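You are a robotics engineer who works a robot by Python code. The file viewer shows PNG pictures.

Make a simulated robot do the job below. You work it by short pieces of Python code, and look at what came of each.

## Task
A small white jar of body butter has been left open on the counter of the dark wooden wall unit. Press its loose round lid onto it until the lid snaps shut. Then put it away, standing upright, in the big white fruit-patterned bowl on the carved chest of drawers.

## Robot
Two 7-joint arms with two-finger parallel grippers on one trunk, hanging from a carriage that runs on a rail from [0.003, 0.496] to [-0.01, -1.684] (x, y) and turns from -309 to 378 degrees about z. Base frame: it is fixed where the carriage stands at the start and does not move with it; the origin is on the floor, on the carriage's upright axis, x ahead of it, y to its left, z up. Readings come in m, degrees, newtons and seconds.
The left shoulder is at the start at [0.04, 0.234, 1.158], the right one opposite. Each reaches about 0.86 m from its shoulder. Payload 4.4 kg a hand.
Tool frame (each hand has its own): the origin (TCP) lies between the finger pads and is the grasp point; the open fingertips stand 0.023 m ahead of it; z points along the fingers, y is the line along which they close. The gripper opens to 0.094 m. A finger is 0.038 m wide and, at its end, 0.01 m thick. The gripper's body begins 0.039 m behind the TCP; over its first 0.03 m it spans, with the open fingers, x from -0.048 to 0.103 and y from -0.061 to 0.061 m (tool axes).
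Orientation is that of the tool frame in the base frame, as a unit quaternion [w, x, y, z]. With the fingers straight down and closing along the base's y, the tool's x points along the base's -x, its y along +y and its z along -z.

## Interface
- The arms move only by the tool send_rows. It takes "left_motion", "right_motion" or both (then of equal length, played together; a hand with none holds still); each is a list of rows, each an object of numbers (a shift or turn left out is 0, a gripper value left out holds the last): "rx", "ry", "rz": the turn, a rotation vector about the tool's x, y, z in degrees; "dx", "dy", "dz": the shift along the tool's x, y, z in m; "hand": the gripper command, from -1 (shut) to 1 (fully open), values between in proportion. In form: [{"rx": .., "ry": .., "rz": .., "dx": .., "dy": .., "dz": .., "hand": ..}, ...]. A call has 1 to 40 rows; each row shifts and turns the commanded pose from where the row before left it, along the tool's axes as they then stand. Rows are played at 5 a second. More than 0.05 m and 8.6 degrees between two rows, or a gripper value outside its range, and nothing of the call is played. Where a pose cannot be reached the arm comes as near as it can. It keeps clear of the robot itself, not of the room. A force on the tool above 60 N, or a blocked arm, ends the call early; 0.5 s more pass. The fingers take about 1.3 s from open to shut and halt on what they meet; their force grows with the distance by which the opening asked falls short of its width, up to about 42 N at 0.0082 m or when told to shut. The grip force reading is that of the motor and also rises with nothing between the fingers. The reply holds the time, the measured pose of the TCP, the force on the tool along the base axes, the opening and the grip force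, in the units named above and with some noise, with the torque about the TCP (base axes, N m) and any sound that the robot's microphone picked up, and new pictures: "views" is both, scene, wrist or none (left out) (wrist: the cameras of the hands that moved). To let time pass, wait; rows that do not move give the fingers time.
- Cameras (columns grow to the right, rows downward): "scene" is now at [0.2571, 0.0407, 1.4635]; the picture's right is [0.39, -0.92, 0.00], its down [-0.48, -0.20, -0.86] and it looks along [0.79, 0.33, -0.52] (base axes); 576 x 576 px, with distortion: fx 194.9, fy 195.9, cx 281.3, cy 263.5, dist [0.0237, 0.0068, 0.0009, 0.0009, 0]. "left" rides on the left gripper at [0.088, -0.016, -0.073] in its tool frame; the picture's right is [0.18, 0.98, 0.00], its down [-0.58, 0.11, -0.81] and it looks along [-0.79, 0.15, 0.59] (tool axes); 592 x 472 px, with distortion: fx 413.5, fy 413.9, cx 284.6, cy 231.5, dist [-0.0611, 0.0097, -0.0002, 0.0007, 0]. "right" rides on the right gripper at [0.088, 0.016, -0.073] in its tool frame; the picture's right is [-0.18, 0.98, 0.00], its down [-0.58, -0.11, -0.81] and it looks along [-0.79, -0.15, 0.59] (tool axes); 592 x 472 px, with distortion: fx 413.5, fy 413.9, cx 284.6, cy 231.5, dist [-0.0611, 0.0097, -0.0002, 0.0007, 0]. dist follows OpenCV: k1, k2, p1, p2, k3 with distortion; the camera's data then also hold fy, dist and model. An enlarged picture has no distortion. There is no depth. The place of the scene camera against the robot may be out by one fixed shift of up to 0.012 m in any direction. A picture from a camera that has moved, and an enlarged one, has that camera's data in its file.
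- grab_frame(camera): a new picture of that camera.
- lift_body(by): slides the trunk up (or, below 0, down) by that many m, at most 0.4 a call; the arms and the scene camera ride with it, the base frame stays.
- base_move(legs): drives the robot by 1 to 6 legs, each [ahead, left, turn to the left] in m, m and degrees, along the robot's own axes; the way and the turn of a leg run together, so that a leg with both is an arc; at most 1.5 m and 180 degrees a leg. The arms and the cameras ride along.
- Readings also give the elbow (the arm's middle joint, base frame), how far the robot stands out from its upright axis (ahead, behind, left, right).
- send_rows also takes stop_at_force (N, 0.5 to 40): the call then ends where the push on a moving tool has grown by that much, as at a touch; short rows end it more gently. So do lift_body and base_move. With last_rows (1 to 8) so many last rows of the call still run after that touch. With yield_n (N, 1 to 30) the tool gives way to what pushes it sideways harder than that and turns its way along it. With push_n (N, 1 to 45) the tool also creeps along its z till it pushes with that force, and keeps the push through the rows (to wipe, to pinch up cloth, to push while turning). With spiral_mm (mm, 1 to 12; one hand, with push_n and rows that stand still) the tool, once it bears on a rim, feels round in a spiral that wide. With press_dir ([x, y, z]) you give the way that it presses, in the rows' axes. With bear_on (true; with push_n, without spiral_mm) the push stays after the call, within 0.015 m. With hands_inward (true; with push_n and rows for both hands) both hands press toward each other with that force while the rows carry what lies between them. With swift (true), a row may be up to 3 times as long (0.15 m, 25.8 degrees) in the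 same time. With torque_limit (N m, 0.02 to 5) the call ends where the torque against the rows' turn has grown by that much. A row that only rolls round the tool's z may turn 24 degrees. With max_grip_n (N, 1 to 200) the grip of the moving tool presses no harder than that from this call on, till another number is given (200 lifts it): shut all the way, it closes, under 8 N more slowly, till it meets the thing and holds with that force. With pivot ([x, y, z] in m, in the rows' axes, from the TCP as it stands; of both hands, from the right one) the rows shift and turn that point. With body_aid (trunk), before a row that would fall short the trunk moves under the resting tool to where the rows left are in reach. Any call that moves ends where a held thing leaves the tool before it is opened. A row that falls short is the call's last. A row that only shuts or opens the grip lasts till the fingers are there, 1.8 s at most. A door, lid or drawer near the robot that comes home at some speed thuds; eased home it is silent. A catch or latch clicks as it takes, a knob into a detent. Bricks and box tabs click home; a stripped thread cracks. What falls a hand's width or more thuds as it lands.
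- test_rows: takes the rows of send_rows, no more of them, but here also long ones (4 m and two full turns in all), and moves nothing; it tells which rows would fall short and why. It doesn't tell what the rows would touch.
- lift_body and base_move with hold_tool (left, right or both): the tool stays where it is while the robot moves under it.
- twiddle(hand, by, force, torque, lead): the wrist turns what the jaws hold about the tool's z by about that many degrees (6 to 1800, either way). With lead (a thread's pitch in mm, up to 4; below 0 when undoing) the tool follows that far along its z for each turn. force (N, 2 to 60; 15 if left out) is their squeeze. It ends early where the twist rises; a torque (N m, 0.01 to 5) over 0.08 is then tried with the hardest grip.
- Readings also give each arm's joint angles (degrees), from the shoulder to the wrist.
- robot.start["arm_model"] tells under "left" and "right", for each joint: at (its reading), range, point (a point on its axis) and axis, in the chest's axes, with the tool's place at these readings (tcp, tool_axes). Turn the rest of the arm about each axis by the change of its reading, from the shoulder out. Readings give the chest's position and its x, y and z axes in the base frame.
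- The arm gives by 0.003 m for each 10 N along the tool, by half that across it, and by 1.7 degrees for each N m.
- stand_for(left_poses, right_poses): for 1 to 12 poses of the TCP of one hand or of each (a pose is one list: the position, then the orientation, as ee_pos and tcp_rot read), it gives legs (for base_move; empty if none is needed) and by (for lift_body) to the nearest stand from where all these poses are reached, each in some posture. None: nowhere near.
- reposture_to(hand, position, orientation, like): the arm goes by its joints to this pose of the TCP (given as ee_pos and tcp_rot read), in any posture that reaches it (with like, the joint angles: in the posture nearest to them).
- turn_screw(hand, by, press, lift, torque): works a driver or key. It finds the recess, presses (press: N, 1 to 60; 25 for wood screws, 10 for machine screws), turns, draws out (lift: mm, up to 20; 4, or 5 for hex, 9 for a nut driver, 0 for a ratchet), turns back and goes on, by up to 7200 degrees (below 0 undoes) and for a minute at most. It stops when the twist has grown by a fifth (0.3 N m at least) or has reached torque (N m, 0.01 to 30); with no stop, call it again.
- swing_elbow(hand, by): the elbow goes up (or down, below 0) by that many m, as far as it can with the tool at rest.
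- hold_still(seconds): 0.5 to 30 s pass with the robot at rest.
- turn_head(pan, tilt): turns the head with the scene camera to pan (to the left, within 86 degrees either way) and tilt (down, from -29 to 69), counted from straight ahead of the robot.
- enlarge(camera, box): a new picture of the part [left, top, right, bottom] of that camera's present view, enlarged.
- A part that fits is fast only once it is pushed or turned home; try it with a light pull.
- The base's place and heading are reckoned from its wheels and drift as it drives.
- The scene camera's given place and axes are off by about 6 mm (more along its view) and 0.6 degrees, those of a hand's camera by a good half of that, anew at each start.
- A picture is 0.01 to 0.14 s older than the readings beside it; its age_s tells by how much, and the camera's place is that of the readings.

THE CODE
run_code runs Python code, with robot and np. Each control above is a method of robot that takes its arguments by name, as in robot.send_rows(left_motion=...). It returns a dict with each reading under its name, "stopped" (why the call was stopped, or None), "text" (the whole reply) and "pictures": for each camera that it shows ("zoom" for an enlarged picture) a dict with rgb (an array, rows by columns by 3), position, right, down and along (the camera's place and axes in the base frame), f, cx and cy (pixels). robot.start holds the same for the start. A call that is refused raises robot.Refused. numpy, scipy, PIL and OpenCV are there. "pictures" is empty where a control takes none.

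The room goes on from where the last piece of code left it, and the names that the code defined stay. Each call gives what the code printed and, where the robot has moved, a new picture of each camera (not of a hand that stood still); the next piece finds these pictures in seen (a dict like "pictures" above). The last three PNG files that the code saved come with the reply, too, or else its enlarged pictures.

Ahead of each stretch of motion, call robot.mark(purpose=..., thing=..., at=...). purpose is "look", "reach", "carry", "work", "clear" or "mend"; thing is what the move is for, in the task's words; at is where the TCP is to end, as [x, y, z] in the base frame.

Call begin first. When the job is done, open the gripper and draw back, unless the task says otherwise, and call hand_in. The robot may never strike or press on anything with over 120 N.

Request:
begin()

```text
The code runs in /workdir/runs/start0.
time: 0.0
left_ee_pos: [0.3653, 0.4868, 0.9757]
left_tcp_rot: [0.0, -0.001, 1.0, 0.0]
left_ft_force: [-0.3, -0.2, -0.4]
left_moment: [-0.01, -0.03, 0.0]
left_finger_gap: 0.094
left_gripper_force: 0.0
left_joint angles: [10.9, 94.4, -17.5, 118.9, 90.6, -82.1, 27.7]
left_elbow: [0.0669, 0.6102, 1.1798]
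right_ee_pos: [0.5675, 0.0635, 0.9262]
right_tcp_rot: [-0.001, -0.001, 1.0, 0.0]
right_ft_force: [0.2, -0.6, -0.6]
right_moment: [-0.02, 0.02, -0.02]
right_finger_gap: 0.0937
right_gripper_force: 0.0
right_joint angles: [84.4, 3.3, -93.1, 70.2, -94.1, 84.9, -112.7]
right_elbow: [0.4123, -0.2235, 1.1202]
trunk travel left (down, up): [-0.375, 0.395]
robot x, y, heading: [-0.0003, 0.0017, 0.0]
stands out: [0.618, 0.094, 0.679, 0.3]
chest position: [0.0001, -0.0, 1.1581]
chest axes: [[1.0, 0.0, 0.0], [0.0, 1.0, 0.0], [0.0, 0.0, 1.0]]
head pan, tilt: [22.7, 31.2]
at 0 s; pictures: scene, right, left
```

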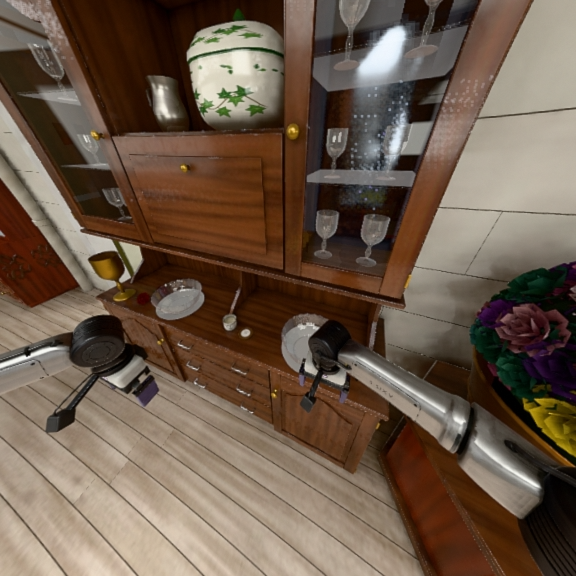

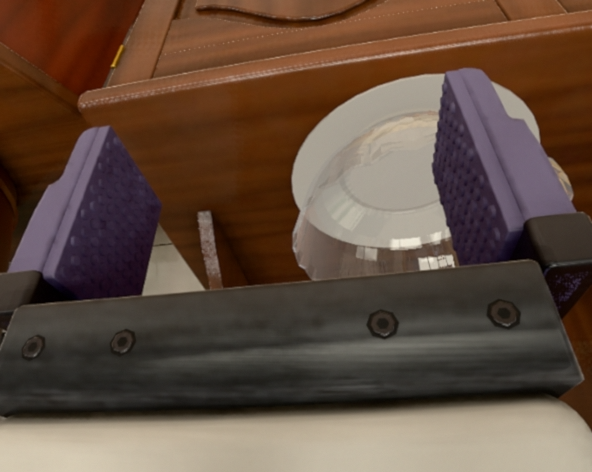

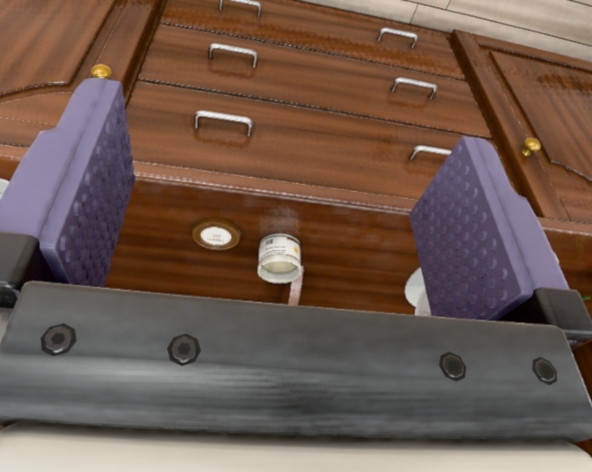

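```python
import json
s=robot.start
print(s.keys())
for k,v in s['pictures'].items():
    print(k,{a:b for a,b in v.items() if a!='rgb'})
print(s['arm_model'])
z1=robot.enlarge(camera='scene',box=[190,280,290,380])
z2=robot.enlarge(camera='left',box=[180,190,330,310])
print({a:b for a,b in z1['pictures']['zoom'].items() if a!='rgb'})
print({a:b for a,b in z2['pictures']['zoom'].items() if a!='rgb'})
print(z1['text'])
```

```text
dict_keys(['stopped', 'text', 'time', 'left_ee_pos', 'left_tcp_rot', 'left_ft_force', 'left_moment', 'left_finger_gap', 'left_gripper_force', 'left_joint angles', 'left_elbow', 'right_ee_pos', 'right_tcp_rot', 'right_ft_force', 'right_moment', 'right_finger_gap', 'right_gripper_force', 'right_joint angles', 'right_elbow', 'trunk travel left (down, up)', 'robot x, y, heading', 'stands out', 'chest position', 'chest axes', 'head pan, tilt', 'pictures', 'arm_model'])
scene {'position': array([0.2571, 0.0407, 1.4635]), 'right': array([ 0.3862, -0.9224,  0.    ]), 'down': array([-0.4774, -0.1999, -0.8556]), 'along': array([ 0.7893,  0.3304, -0.5176]), 'f': 194.9, 'cx': 281.3, 'cy': 263.5, 'fy': 195.9, 'dist': array([0.0237, 0.0068, 0.0009, 0.0009, 0.    ]), 'model': 'radial', 'age_s': 0.036}
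right {'position': array([0.48  , 0.0791, 0.9988]), 'right': array([ 1.836e-01,  9.830e-01, -8.000e-04]), 'down': array([ 0.5824, -0.1081,  0.8057]), 'along': array([ 0.7919, -0.1484, -0.5924]), 'f': 413.5, 'cx': 284.6, 'cy': 231.5, 'fy': 413.9, 'dist': array([-0.0611,  0.0097, -0.0002,  0.0007,  0.    ]), 'model': 'radial', 'age_s': 0.04}
left {'position': array([0.2782, 0.4699, 1.0484]), 'right': array([-1.841e-01,  9.829e-01, -6.000e-04]), 'down': array([0.5809, 0.1093, 0.8065]), 'along': array([ 0.7928,  0.1483, -0.5911]), 'f': 413.5, 'cx': 284.6, 'cy': 231.5, 'fy': 413.9, 'dist': array([-0.0611,  0.0097, -0.0002,  0.0007,  0.    ]), 'model': 'radial', 'age_s': 0.035}
{'left': {'at': [10.9, 94.36, -17.54, 118.87, 90.59, -82.14, 27.74], 'range': [[-66.0, 170.0], [-23.0, 147.0], [-147.0, 147.0], [2.0, 144.0], [-164.0, 164.0], [-115.0, 115.0], [-172.0, 172.0]], 'point': [[0.04, 0.1614, 0.0], [0.04, 0.2344, 0.0], [0.0384, 0.3464, 0.0084], [0.0657, 0.6085, 0.0244], [0.1716, 0.5881, 0.0105], [0.3656, 0.486, -0.0198], [0.3656, 0.486, -0.0748]], 'axis': [[0.0, -1.0, 0.0], [0.982, 0.0, 0.1891], [0.0144, -0.9971, -0.0747], [-0.1163, 0.0725, -0.9906], [-0.8767, 0.4613, 0.1367], [-0.4656, -0.885, 0.0003], [0.0, 0.0004, 1.0]], 'slides': [False, False, False, False, False, False, False], 'tcp': [0.3656, 0.4859, -0.1818], 'tool_axes': [[-1.0, 0.0002, 0.0], [0.0002, 1.0, -0.0004], [0.0, -0.0004, -1.0]]}, 'right': {'at': [84.36, 3.29, -93.08, 70.23, -94.15, 84.91, -112.74], 'range': [[-66.0, 170.0], [-23.0, 147.0], [-147.0, 147.0], [2.0, 144.0], [-164.0, 164.0], [-115.0, 115.0], [-172.0, 172.0]], 'point': [[0.04, -0.1614, 0.0], [0.04, -0.2343, 0.0], [0.1516, -0.2408, -0.011], [0.4137, -0.2247, -0.0386], [0.4825, -0.1412, -0.0501], [0.5676, 0.0621, -0.0697], [0.5676, 0.0621, -0.1247]],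 'axis': [[0.0, -1.0, 0.0], [-0.0983, 0.0, -0.9952], [0.9935, -0.0574, -0.0981], [0.1012, 0.0536, 0.9934], [0.3848, 0.9187, -0.0888], [-0.9224, 0.3863, 0.0003], [-0.0003, 0.0001, -1.0]], 'slides': [False, False, False, False, False, False, False], 'tcp': [0.5676, 0.0621, -0.2317], 'tool_axes': [[-1.0, -0.0003, 0.0003], [-0.0003, 1.0, 0.0001], [-0.0003, 0.0001, -1.0]]}}
{'position': array([0.2571, 0.0407, 1.4635]), 'right': array([ 0.3862, -0.9224,  0.    ]), 'down': array([-0.4774, -0.1999, -0.8556]), 'along': array([ 0.7893,  0.3304, -0.5176]), 'f': 1127.7, 'cx': 525.8, 'cy': -91.0, 'age_s': 0.036}
{'position': array([0.2782, 0.4699, 1.0484]), 'right': array([-1.841e-01,  9.829e-01, -6.000e-04]), 'down': array([0.5809, 0.1093, 0.8065]), 'along': array([ 0.7928,  0.1483, -0.5911]), 'f': 1622.9, 'cx': 413.1, 'cy': 164.9, 'age_s': 0.035}
5.79 times; it has an f, cx and cy of its own
at 0 s; pictures: 002_zoom.png, 003_zoom.png
```

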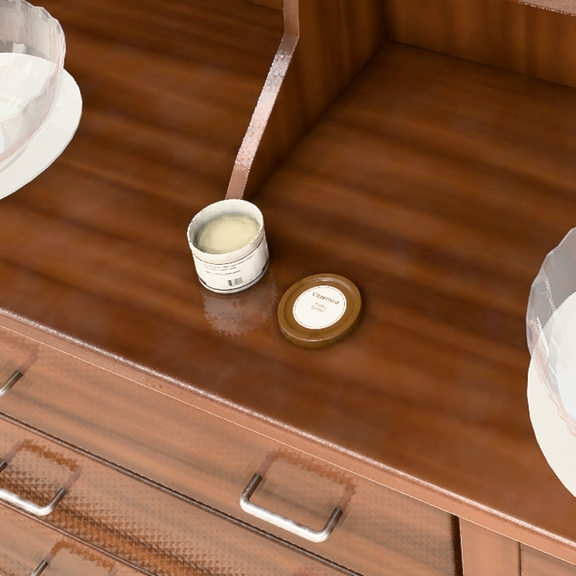

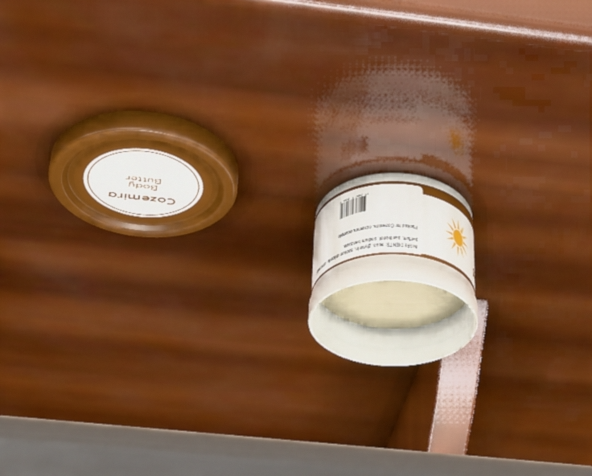

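```python
import cv2
from PIL import Image
from scipy.spatial.transform import Rotation as Rot
def ray(c,u,v):
    if 'dist' in c:
        K=np.array([[c['f'],0,c['cx']],[0,c.get('fy',c['f']),c['cy']],[0,0,1]])
        p=cv2.undistortPointsIter(np.array([[[u,v]]],float),K,np.array(c['dist']),None,None,(3,100,1e-10))[0,0] if hasattr(cv2,'undistortPointsIter') else cv2.undistortPoints(np.array([[[u,v]]],float),K,np.array(c['dist']))[0,0]
    else:
        p=[(u-c['cx'])/c['f'],(v-c['cy'])/c['f']]
    d=c['right']*p[0]+c['down']*p[1]+c['along']
    return np.array(c['position']),d/np.linalg.norm(d)
def proj(c,P):
    P=np.atleast_2d(P)-c['position']
    q=np.stack([P@c['right'],P@c['down'],P@c['along']],1)
    x=q[:,0]/q[:,2];y=q[:,1]/q[:,2]
    if 'dist' in c:
        k1,k2,p1,p2,k3=c['dist'];r2=x*x+y*y;f=1+k1*r2+k2*r2**2+k3*r2**3
        x,y=x*f+2*p1*x*y+p2*(r2+2*x*x),y*f+p1*(r2+2*y*y)+2*p2*x*y
    return np.stack([c['f']*x+c['cx'],c.get('fy',c['f'])*y+c['cy']],1)
def tri(*rs):
    A=np.zeros((3,3));b=np.zeros(3)
    for o,d in rs:
        M=np.eye(3)-np.outer(d,d);A+=M;b+=M@o
    p=np.linalg.solve(A,b)
    return p,[np.linalg.norm((np.eye(3)-np.outer(d,d))@(p-o)) for o,d in rs]
def onz(c,u,v,z):
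    o,d=ray(c,u,v);return o+d*(z-o[2])/d[2]
A=z1['pictures']['zoom'];B=z2['pictures']['zoom']
print('lid top',tri(ray(A,320,307),ray(B,143,182)))
print('jar top',tri(ray(A,226,228),ray(B,393,320)))
print('barcode',tri(ray(A,236,281),ray(B,353,206)))
for n,(u,v) in {'sep':(0,0)}.items(): pass
Image.fromarray(A['rgb']).resize((1152,1152),Image.LANCZOS).save('a.png')
Image.fromarray(B['rgb']).resize((1184,952),Image.LANCZOS).save('b.png')
Image.fromarray(s['pictures']['scene']['rgb']).resize((1152,1152),Image.LANCZOS).save('c.png')
```

```text
lid top (array([0.7883745 , 0.45620496, 0.68265122]), [np.float64(0.007889335424052603), np.float64(0.00788933542405273)])
jar top (array([0.79912272, 0.55425852, 0.72628874]), [np.float64(0.008604064015145102), np.float64(0.008604064015145133)])
barcode (array([0.77952627, 0.53530861, 0.68925328]), [np.float64(0.008559940091348651), np.float64(0.008559940091348705)])
at 0 s; pictures: a.png, b.png, c.png
```

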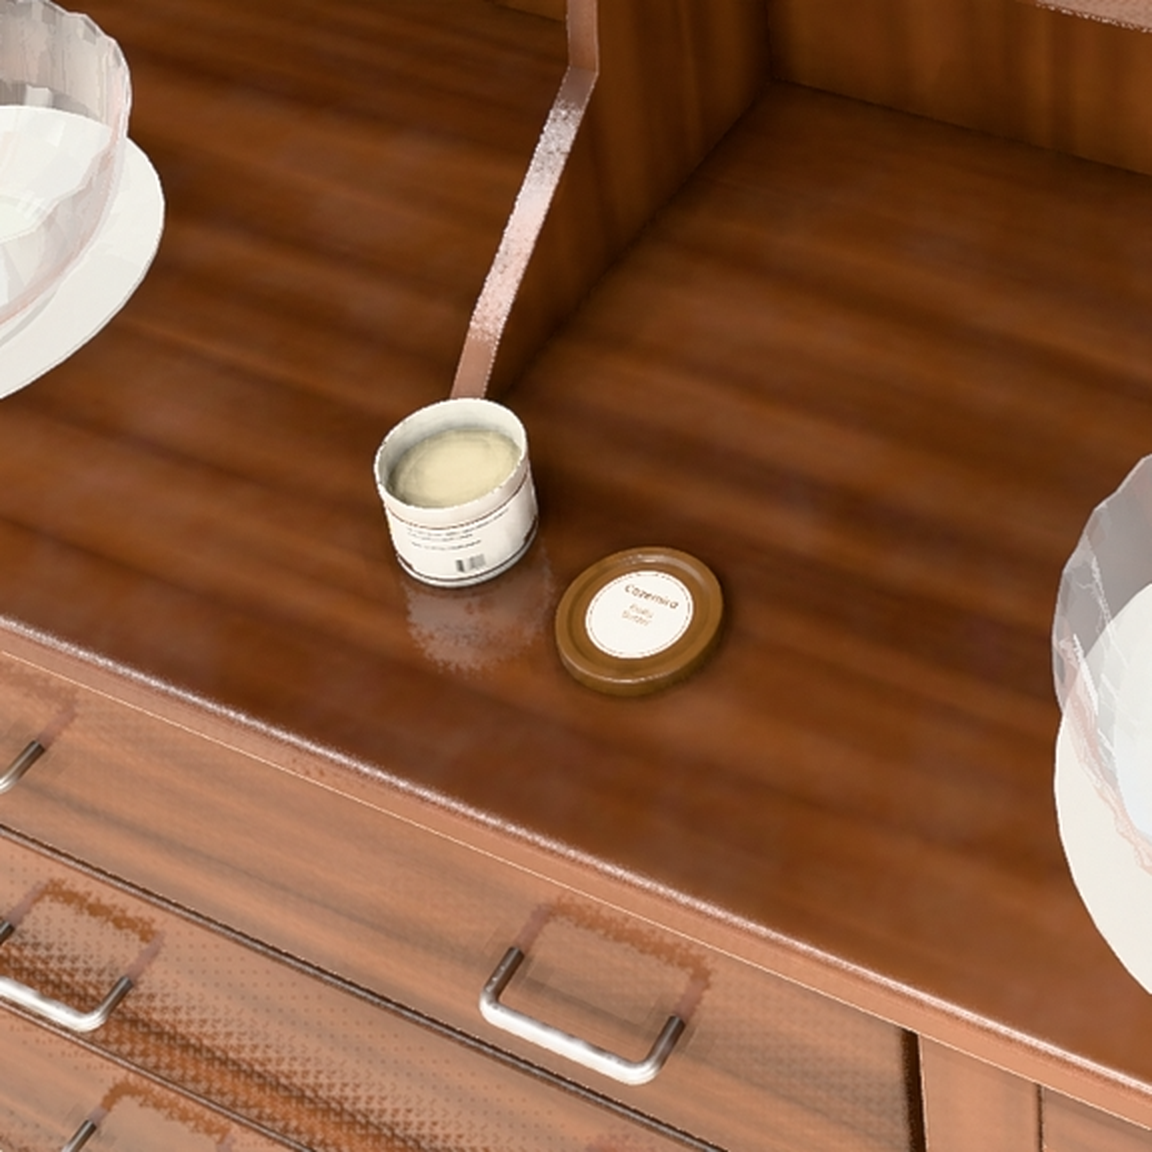

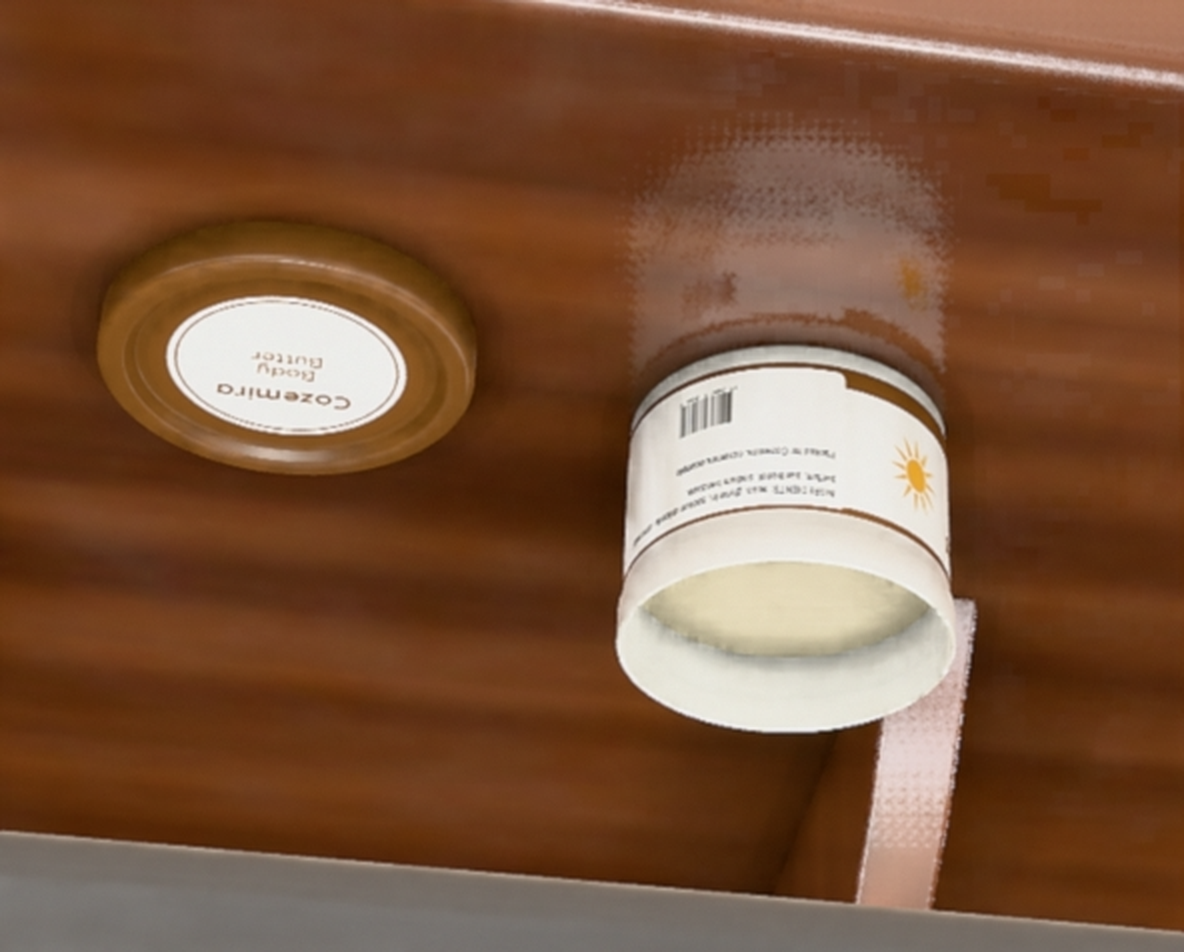

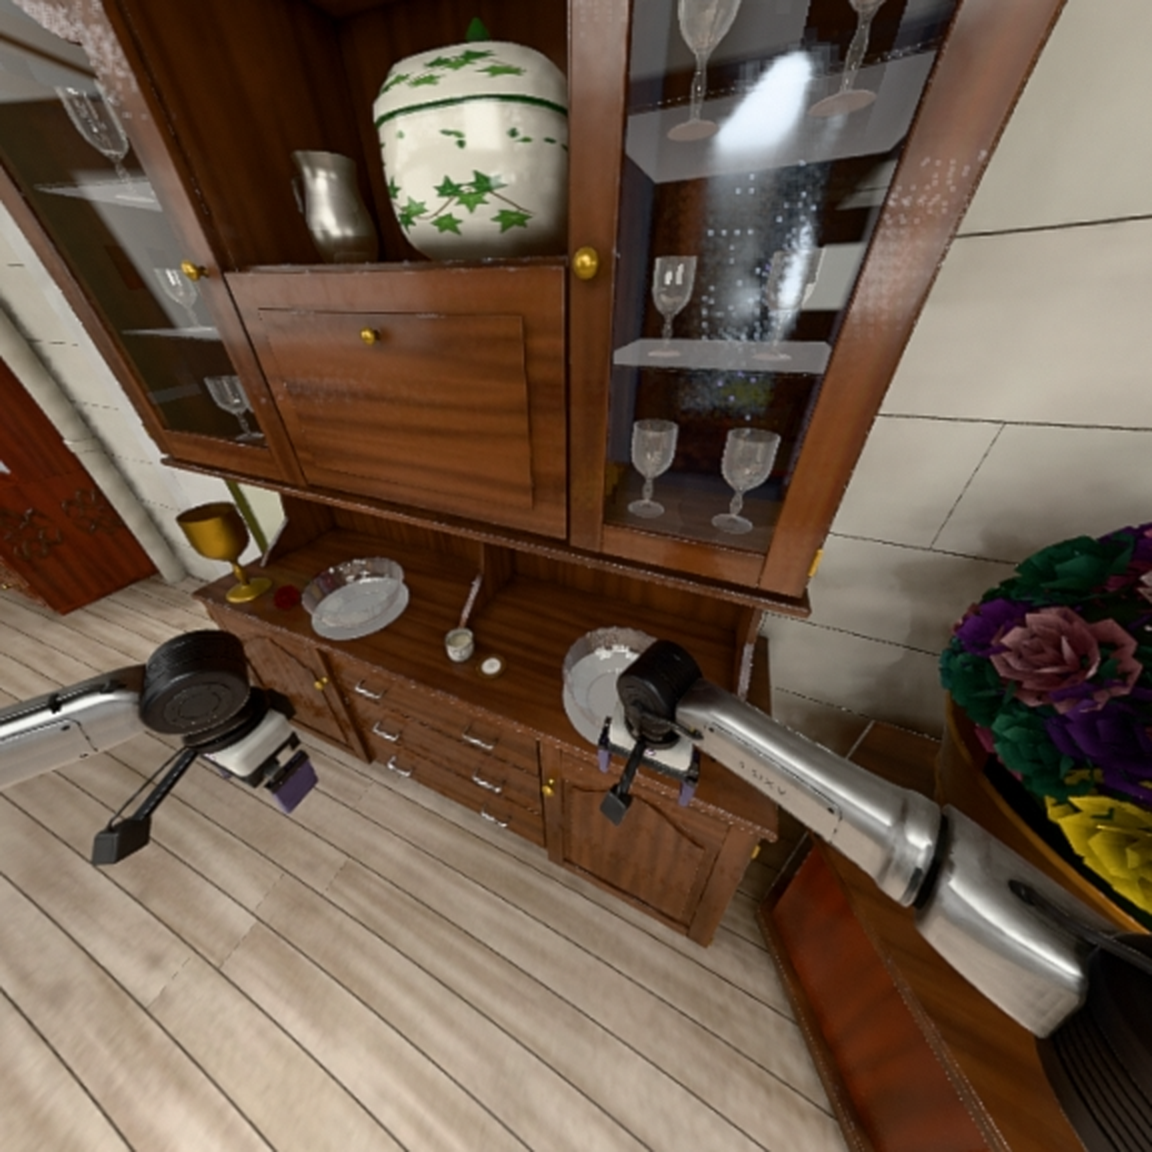

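```python
S0=s['pictures']['scene']
robot.mark(purpose='look',thing='big white fruit-patterned bowl on the carved chest of drawers',at=s['right_ee_pos'])
r=robot.turn_head(pan=-80,tilt=25)
S1=r['pictures']['scene']
print({a:b for a,b in S1.items() if a!='rgb'})
Image.fromarray(S1['rgb']).resize((1152,1152),Image.LANCZOS).save('c.png')
```

```text
{'position': array([ 0.1789, -0.1067,  1.4752]), 'right': array([-0.9846, -0.1748,  0.    ]), 'down': array([-0.0736,  0.4147, -0.907 ]), 'along': array([ 0.1585, -0.893 , -0.4212]), 'f': 194.9, 'cx': 281.3, 'cy': 263.5, 'fy': 195.9, 'dist': array([0.0237, 0.0068, 0.0009, 0.0009, 0.    ]), 'model': 'radial', 'age_s': 0.036}
at 2 s; pictures: scene, c.png
```

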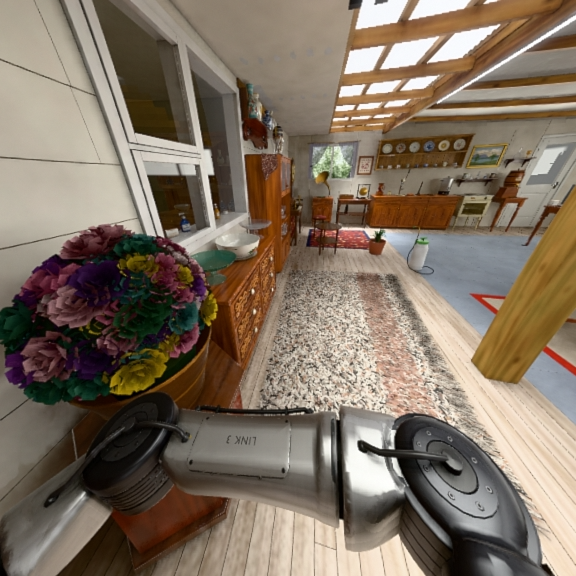

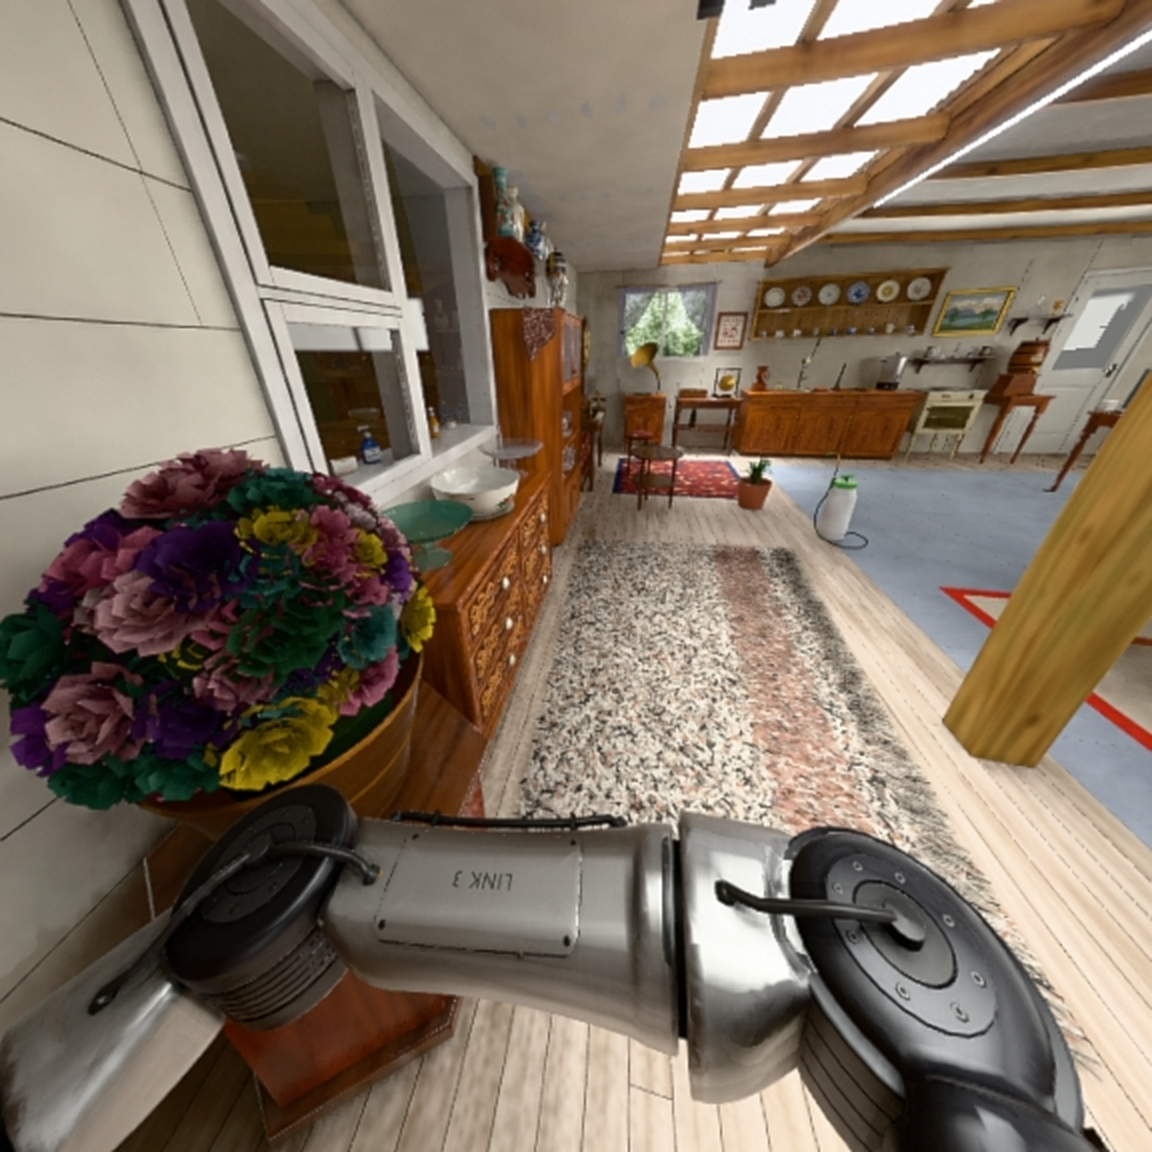

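```python
z3=robot.enlarge(camera='scene',box=[185,200,295,310])
C=z3['pictures']['zoom']
Image.fromarray(C['rgb']).resize((1152,1152),Image.LANCZOS).save('a.png')
# floor points
for n,(u,v) in {'chest near front foot':(487/2,738/2),'chest far front foot':(553/2,575/2),'cab corner':(270/2,1140/2),'cab corner2':(450/2,1030/2),'post':(975/2,757/2),'post2':(1035/2,765/2),'post3':(945/2,722/2)}.items():
    print(n,onz(S1,u,v,0))
for z in (0.7,0.8,0.9):
    print(z,'chest top near',onz(S1,456/2,603/2,z),'far',onz(S1,548/2,482/2,z),'bowl',onz(S1,475/2,510/2,z))
# wall unit
for z in (0.66,0.67,0.68):
    print(z,'counter',onz(S0,192/2,593/2,z),onz(S0,777/2,838/2,z),onz(A,0,312,z),onz(A,575,560,z),'back corner',onz(A,386,40,z),'sep',onz(A,236,205,z))
print('foot',onz(S0,706/2,945/2,0))
for z in (0.95,1.0,1.05,1.1):
    print(z,'upper',onz(S0,160/2,461/2,z),onz(S0,808/2,612/2,z))
```

```text
chest near front foot [ 0.68219925 -1.14678401  0.        ]
chest far front foot [ 0.66044363 -2.42913687  0.        ]
cab corner [ 0.80699427 -0.26698578  0.        ]
cab corner2 [ 0.50800118 -0.43660402  0.        ]
post [-1.21376599 -1.43647791  0.        ]
post2 [-1.40349523 -1.44962183  0.        ]
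post3 [-1.21224783 -1.58921401  0.        ]
0.7 chest top near [ 0.71545731 -1.10087192  0.7       ] far [ 0.67734528 -2.39076783  0.7       ] bowl [ 0.95614099 -1.87650685  0.7       ]
0.8 chest top near [ 0.64624197 -0.97262476  0.8       ] far [ 0.61304636 -2.09612544  0.8       ] bowl [ 0.8558777  -1.64820359  0.8       ]
0.9 chest top near [ 0.57702663 -0.84437761  0.9       ] far [ 0.54874743 -1.80148304  0.9       ] bowl [ 0.75561442 -1.41990033  0.9       ]
0.66 counter [0.68810681 1.45081774 0.66      ] [ 0.68533204 -0.17518961  0.66      ] [0.68514453 0.71311889 0.66      ] [0.67854541 0.17951897 0.66      ] back corner [1.15042437 0.58965009 0.66      ] sep [0.86850552 0.59821989 0.66      ]
0.67 counter [0.6827427  1.43326805 0.67      ] [ 0.68000246 -0.17250274  0.67      ] [0.67981728 0.70475027 0.67      ] [0.67330029 0.17779129 0.67      ] back corner [1.13930646 0.5828181  0.67      ] sep [0.86089624 0.59128125 0.67      ]
0.68 counter [0.67737858 1.41571836 0.68      ] [ 0.67467287 -0.16981588  0.68      ] [0.67449003 0.69638165 0.68      ] [0.66805517 0.17606361 0.68      ] back corner [1.12818854 0.57598612 0.68      ] sep [0.85328696 0.58434261 0.68      ]
foot [ 0.71480398 -0.16911296  0.        ]
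0.95 upper [0.91129123 1.79751436 0.95      ] [ 0.93670338 -0.16838576  0.95      ]
1.0 upper [0.84759199 1.62645162 1.        ] [ 0.87052973 -0.14802687  1.        ]
1.05 upper [0.78389274 1.45538888 1.05      ] [ 0.80435608 -0.12766799  1.05      ]
1.1 upper [0.7201935  1.28432613 1.1       ] [ 0.73818243 -0.1073091   1.1       ]
at 2 s; pictures: a.png
```

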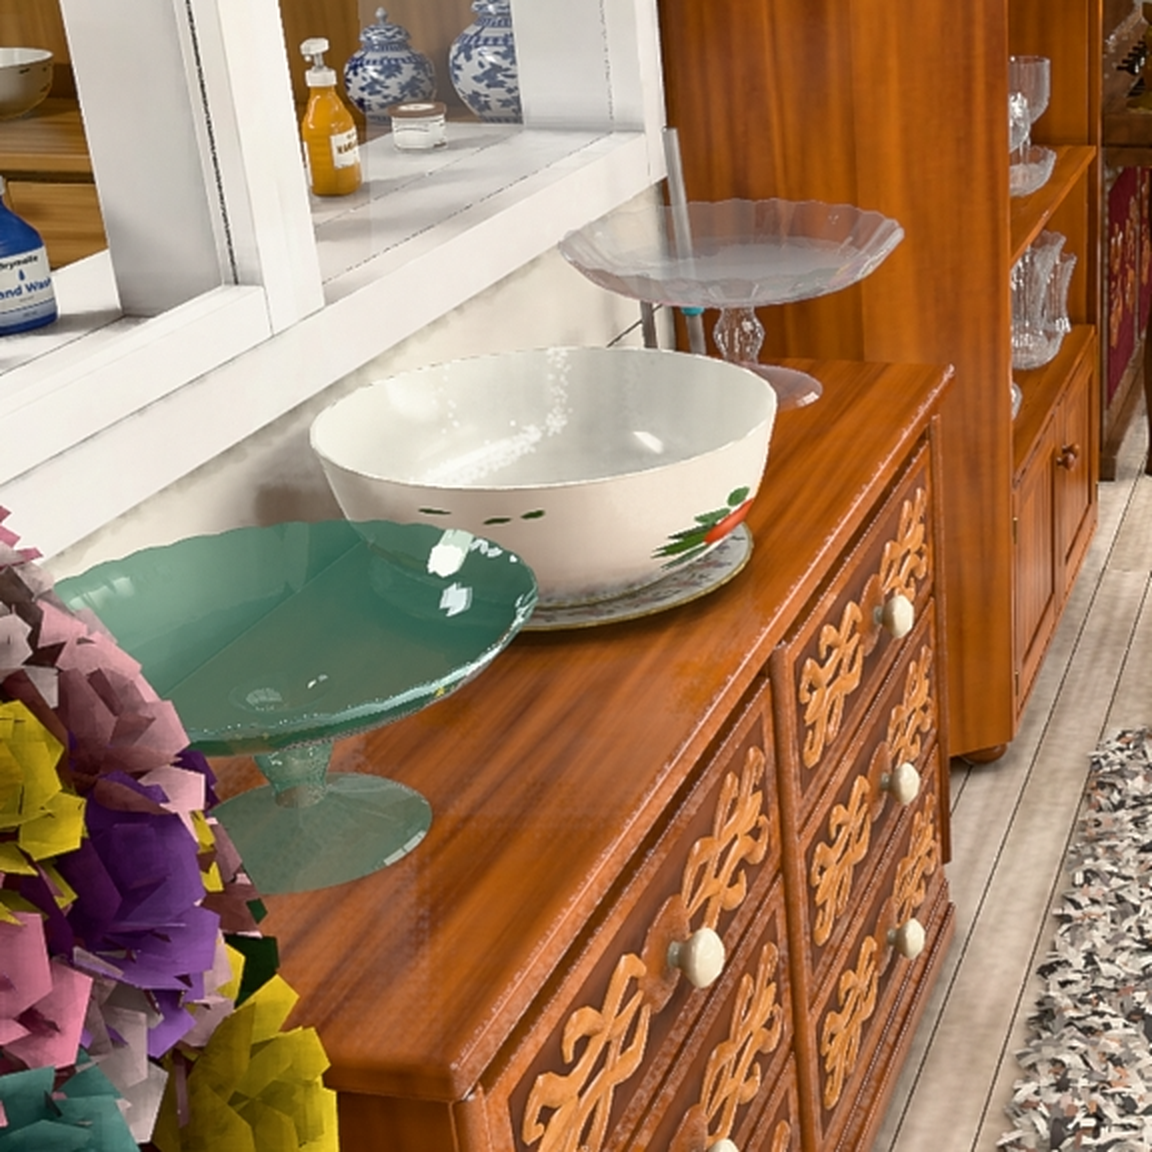

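```python
def q2R(q): return Rot.from_quat([q[1],q[2],q[3],q[0]]).as_matrix()
def R2q(R):
    x,y,z,w=Rot.from_matrix(R).as_quat();return [float(w),float(x),float(y),float(z)]
Rdown=np.diag([-1.,1,-1])
def Ryaw(a,tilt=0):  # tilt>0: fingers lean forward (away from camera side)
    return Rot.from_euler('z',a,degrees=True).as_matrix()@Rot.from_euler('y',-tilt,degrees=True).as_matrix()@Rdown
for yaw in (-50,0,45):
    poses=[[0.788,0.456,0.695]+R2q(Ryaw(yaw)),[0.80,0.555,0.735]+R2q(Ryaw(yaw)),[0.80,0.555,0.77]+R2q(Ryaw(yaw))]
    o=robot.stand_for(left_poses=poses);print(yaw,o['text'] if isinstance(o,dict) else o)
o=robot.stand_for(left_poses=[[0.88,-1.72,0.85]+R2q(Ryaw(-30)),[0.88,-1.72,1.0]+R2q(Ryaw(-30))]);print(o)
AM=s['arm_model']
def fk(side,q):
    m=AM[side];T=np.eye(4);pts=[]
    for i in range(7):
        p=np.array(m['point'][i]);a=np.array(m['axis'][i]);a/=np.linalg.norm(a)
        pts.append(T[:3,:3]@p+T[:3,3])
        R=Rot.from_rotvec(a*np.radians(q[i]-m['at'][i])).as_matrix()
        Ti=np.eye(4);Ti[:3,:3]=R;Ti[:3,3]=p-R@p;T=T@Ti
    return T[:3,:3]@np.array(m['tcp'])+T[:3,3],T[:3,:3]@np.array(m['tool_axes']).T,np.array(pts)
print(fk('left',s['left_joint angles']))
```

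```text
-50 legs: [[0.0022, 0.3701, 0.0], [0.0, 0.0, -60.0]]
by: -0.2
0 legs: [[0.0022, 0.3701, 0.0], [0.0, 0.0, -60.0]]
by: -0.2
45 legs: [[0.0022, 0.3701, 0.0], [0.0, 0.0, -60.0]]
by: -0.2
{'stopped': None, 'text': 'legs: None\nby: None', 'legs': None, 'by': None, 'pictures': {}}
(array([ 0.36572192,  0.48580668, -0.1814023 ]), array([[-9.99998443e-01,  1.31376009e-03,  1.19506052e-03],
       [ 1.31346991e-03,  9.99999208e-01, -2.43499145e-04],
       [-1.19529928e-03, -2.41929090e-04, -9.99999336e-01]]), array([[ 0.04      ,  0.1614    ,  0.        ],
       [ 0.04      ,  0.2344    ,  0.        ],
       [ 0.03838522,  0.346394  ,  0.00847678],
       [ 0.06565314,  0.60848498,  0.02467809],
       [ 0.1715533 ,  0.58804729,  0.01083481],
       [ 0.36552837,  0.48588133, -0.0194024 ],
       [ 0.36559411,  0.48588994, -0.07440236]]))
at 2 s; pictures: scene
```

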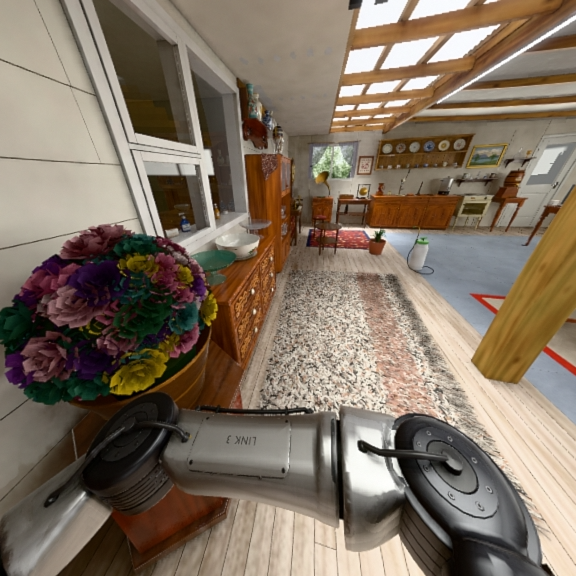

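```python
for P in ([0.75,-1.65,0.85],[0.80,-1.65,0.85],[0.84,-1.65,0.85],[0.86,-1.65,0.85],[0.88,-1.65,0.85],[0.90,-1.65,0.85],[0.86,0.45,0.75],[0.9,0.45,0.75]):
    o=robot.stand_for(left_poses=[P+R2q(Ryaw(-30))]);print(P,o['legs'],o['by'])
from scipy.optimize import least_squares
def fitcircle(c,px,z):
    P=np.array([onz(c,u,v,z)[:2] for u,v in px])
    f=least_squares(lambda p:np.linalg.norm(P-p[:2],axis=1)-p[2],[*P.mean(0),0.1]);return f.x,np.abs(f.fun).max()
rim=np.array([(310,435),(330,405),(400,373),(480,353),(560,346),(660,350),(740,369),(776,400),(750,437),(680,466),(600,482),(500,489),(420,486),(350,470)])/2
for z in (0.84,0.87,0.9,0.93): print(z,fitcircle(C,rim,z))
plate=np.array([(752,545),(735,575),(690,601),(620,621),(540,630),(745,525)])/2
for z in (0.72,0.75,0.78,0.8): print(z,fitcircle(C,plate,z),onz(C,455/2,1075/2,z),onz(C,955/2,365/2,z))
```

```text
[0.75, -1.65, 0.85] [[-0.0071, -1.2057, 0.0], [0.0, 0.0, -90.0]] -0.1
[0.8, -1.65, 0.85] None None
[0.84, -1.65, 0.85] None None
[0.86, -1.65, 0.85] None None
[0.88, -1.65, 0.85] None None
[0.9, -1.65, 0.85] None None
[0.86, 0.45, 0.75] [[0.0017, 0.2943, 0.0], [0.0, 0.0, -60.0]] -0.2
[0.9, 0.45, 0.75] [[0.0026, 0.4443, 0.0], [0.0, 0.0, -90.0]] -0.2
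0.84 (array([ 0.97841143, -1.96973659,  0.22936908]), np.float64(0.00527025359029995))
0.87 (array([ 0.94065113, -1.88174683,  0.21853616]), np.float64(0.005021343622653163))
0.9 (array([ 0.90289083, -1.79375706,  0.20770323]), np.float64(0.00477243366016758))
0.93 (array([ 0.86513053, -1.7057673 ,  0.19687031]), np.float64(0.004523523696848775))
0.72 (array([ 0.94701684, -1.89026825,  0.19057179]), np.float64(0.0007110981523849313)) [ 0.69168936 -1.0624777   0.72      ] [ 0.68813684 -2.59131512  0.72      ]
0.75 (array([ 0.91650373, -1.81941675,  0.1830014 ]), np.float64(0.0006828500800447612)) [ 0.67131902 -1.02450984  0.75      ] [ 0.66790762 -2.49261484  0.75      ]
0.78 (array([ 0.88599061, -1.74856526,  0.17543102]), np.float64(0.0006546020072154268)) [ 0.65094868 -0.98654197  0.78      ] [ 0.6476784  -2.39391455  0.78      ]
0.8 (array([ 0.86564853, -1.70133093,  0.1703841 ]), np.float64(0.0006357699584539356)) [ 0.63736845 -0.96123006  0.8       ] [ 0.63419226 -2.32811436  0.8       ]
at 2 s; pictures: scene
```

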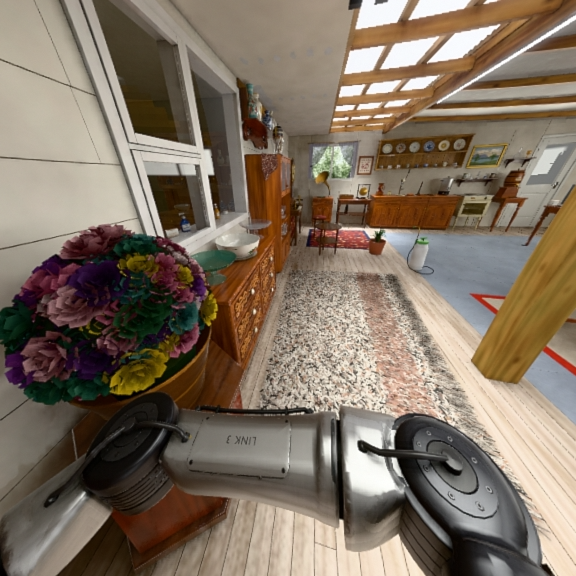

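```python
print('rose',tri(ray(S0,1060/2,655/2),ray(S1,92/2,712/2)))
print('yellow',tri(ray(S0,1110/2,840/2),ray(S1,275/2,745/2)))
print('purple',tri(ray(S0,995/2,625/2),ray(S1,35/2,735/2)))
for uv in ((435,615),(420,665),(210,452)):
    print(ray(S1,uv[0]/2,uv[1]/2))
robot.mark(purpose='reach',thing='loose round lid',at=[0.60,0.30,0.83])
r=robot.turn_head(pan=72,tilt=35)
r=robot.base_move(legs=[[-0.194,0.335,-60]])
print(r['text'])
S2=r['pictures']['scene']
```

```text
rose (array([ 0.74687079, -0.33448695,  1.10987146]), [np.float64(0.0069673665996426775), np.float64(0.006967366599642819)])
yellow (array([ 0.72045591, -0.45909005,  0.8879201 ]), [np.float64(0.006581413137169494), np.float64(0.006581413137169386)])
purple (array([ 0.81610079, -0.32168245,  1.08127738]), [np.float64(0.008787719424495606), np.float64(0.008787719424495908)])
(array([ 0.1789, -0.1067,  1.4752]), array([ 0.43082216, -0.69112263, -0.58029457]))
(array([ 0.1789, -0.1067,  1.4752]), array([ 0.43824382, -0.61101425, -0.65924498]))
(array([ 0.1789, -0.1067,  1.4752]), array([ 0.77424217, -0.60499553, -0.18582108]))
time: 8.5
left_ee_pos: [0.6058, 0.2943, 0.976]
left_tcp_rot: [0.0, 0.501, 0.866, 0.0]
left_ft_force: [0.3, -0.3, -0.1]
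left_moment: [0.0, 0.01, 0.0]
left_finger_gap: 0.094
left_gripper_force: 0.0
left_joint angles: [10.9, 94.4, -17.5, 118.9, 90.6, -82.1, 27.7]
left_elbow: [0.5598, 0.6144, 1.1817]
right_ee_pos: [0.3388, -0.0927, 0.9258]
right_tcp_rot: [-0.001, 0.5, 0.866, 0.0]
right_ft_force: [0.0, 1.3, 0.0]
right_moment: [0.02, 0.01, -0.04]
right_finger_gap: 0.0937
right_gripper_force: 0.2
right_joint angles: [84.4, 3.3, -93.1, 70.2, -94.1, 84.9, -112.7]
right_elbow: [0.0141, -0.0996, 1.1169]
trunk travel left (down, up): [-0.375, 0.395]
robot x, y, heading: [0.003, 0.3681, -60.0]
stands out: [0.618, 0.094, 0.679, 0.3]
chest position: [0.0025, 0.3698, 1.1569]
chest axes: [[0.4988, -0.8667, 0.0001], [0.8667, 0.4988, 0.0001], [-0.0001, 0.0, 1.0]]
head pan, tilt: [72.1, 34.9]
at 8 s; pictures: scene, right, left
```

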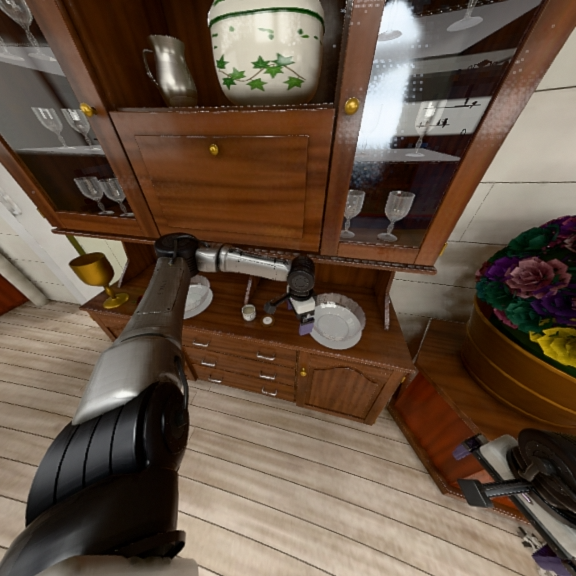

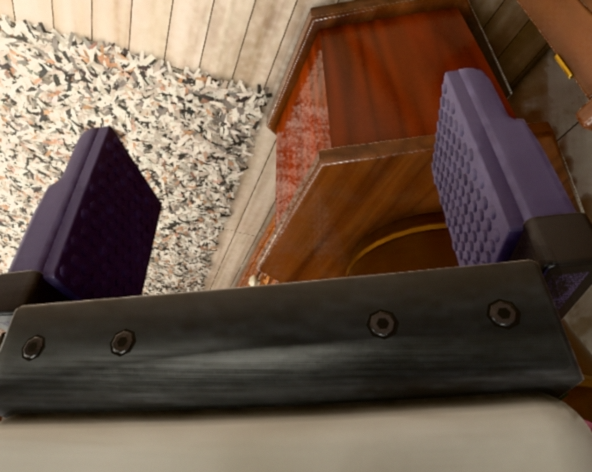

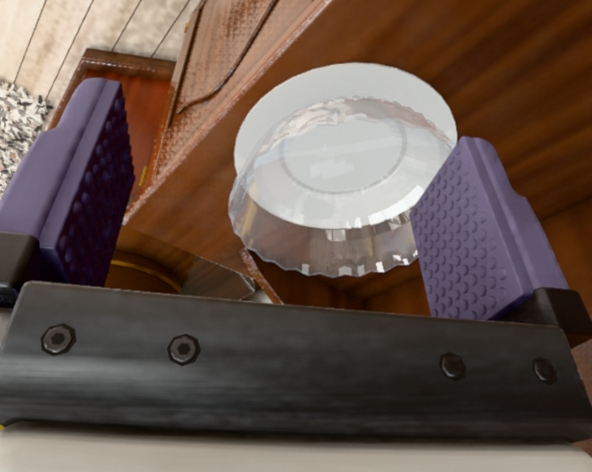

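```python
L2=r['pictures']['left'] if 'left' in r['pictures'] else seen['left']
Image.fromarray(S2['rgb']).resize((1152,1152),Image.LANCZOS).save('c.png')
z=robot.enlarge(camera='scene',box=[210,260,310,360]);D=z['pictures']['zoom']
Image.fromarray(D['rgb']).resize((1152,1152),Image.LANCZOS).save('a.png')
print(S2['position'])
```

```text
[0.1827 0.252  1.4568]
at 8 s; pictures: c.png, a.png
```

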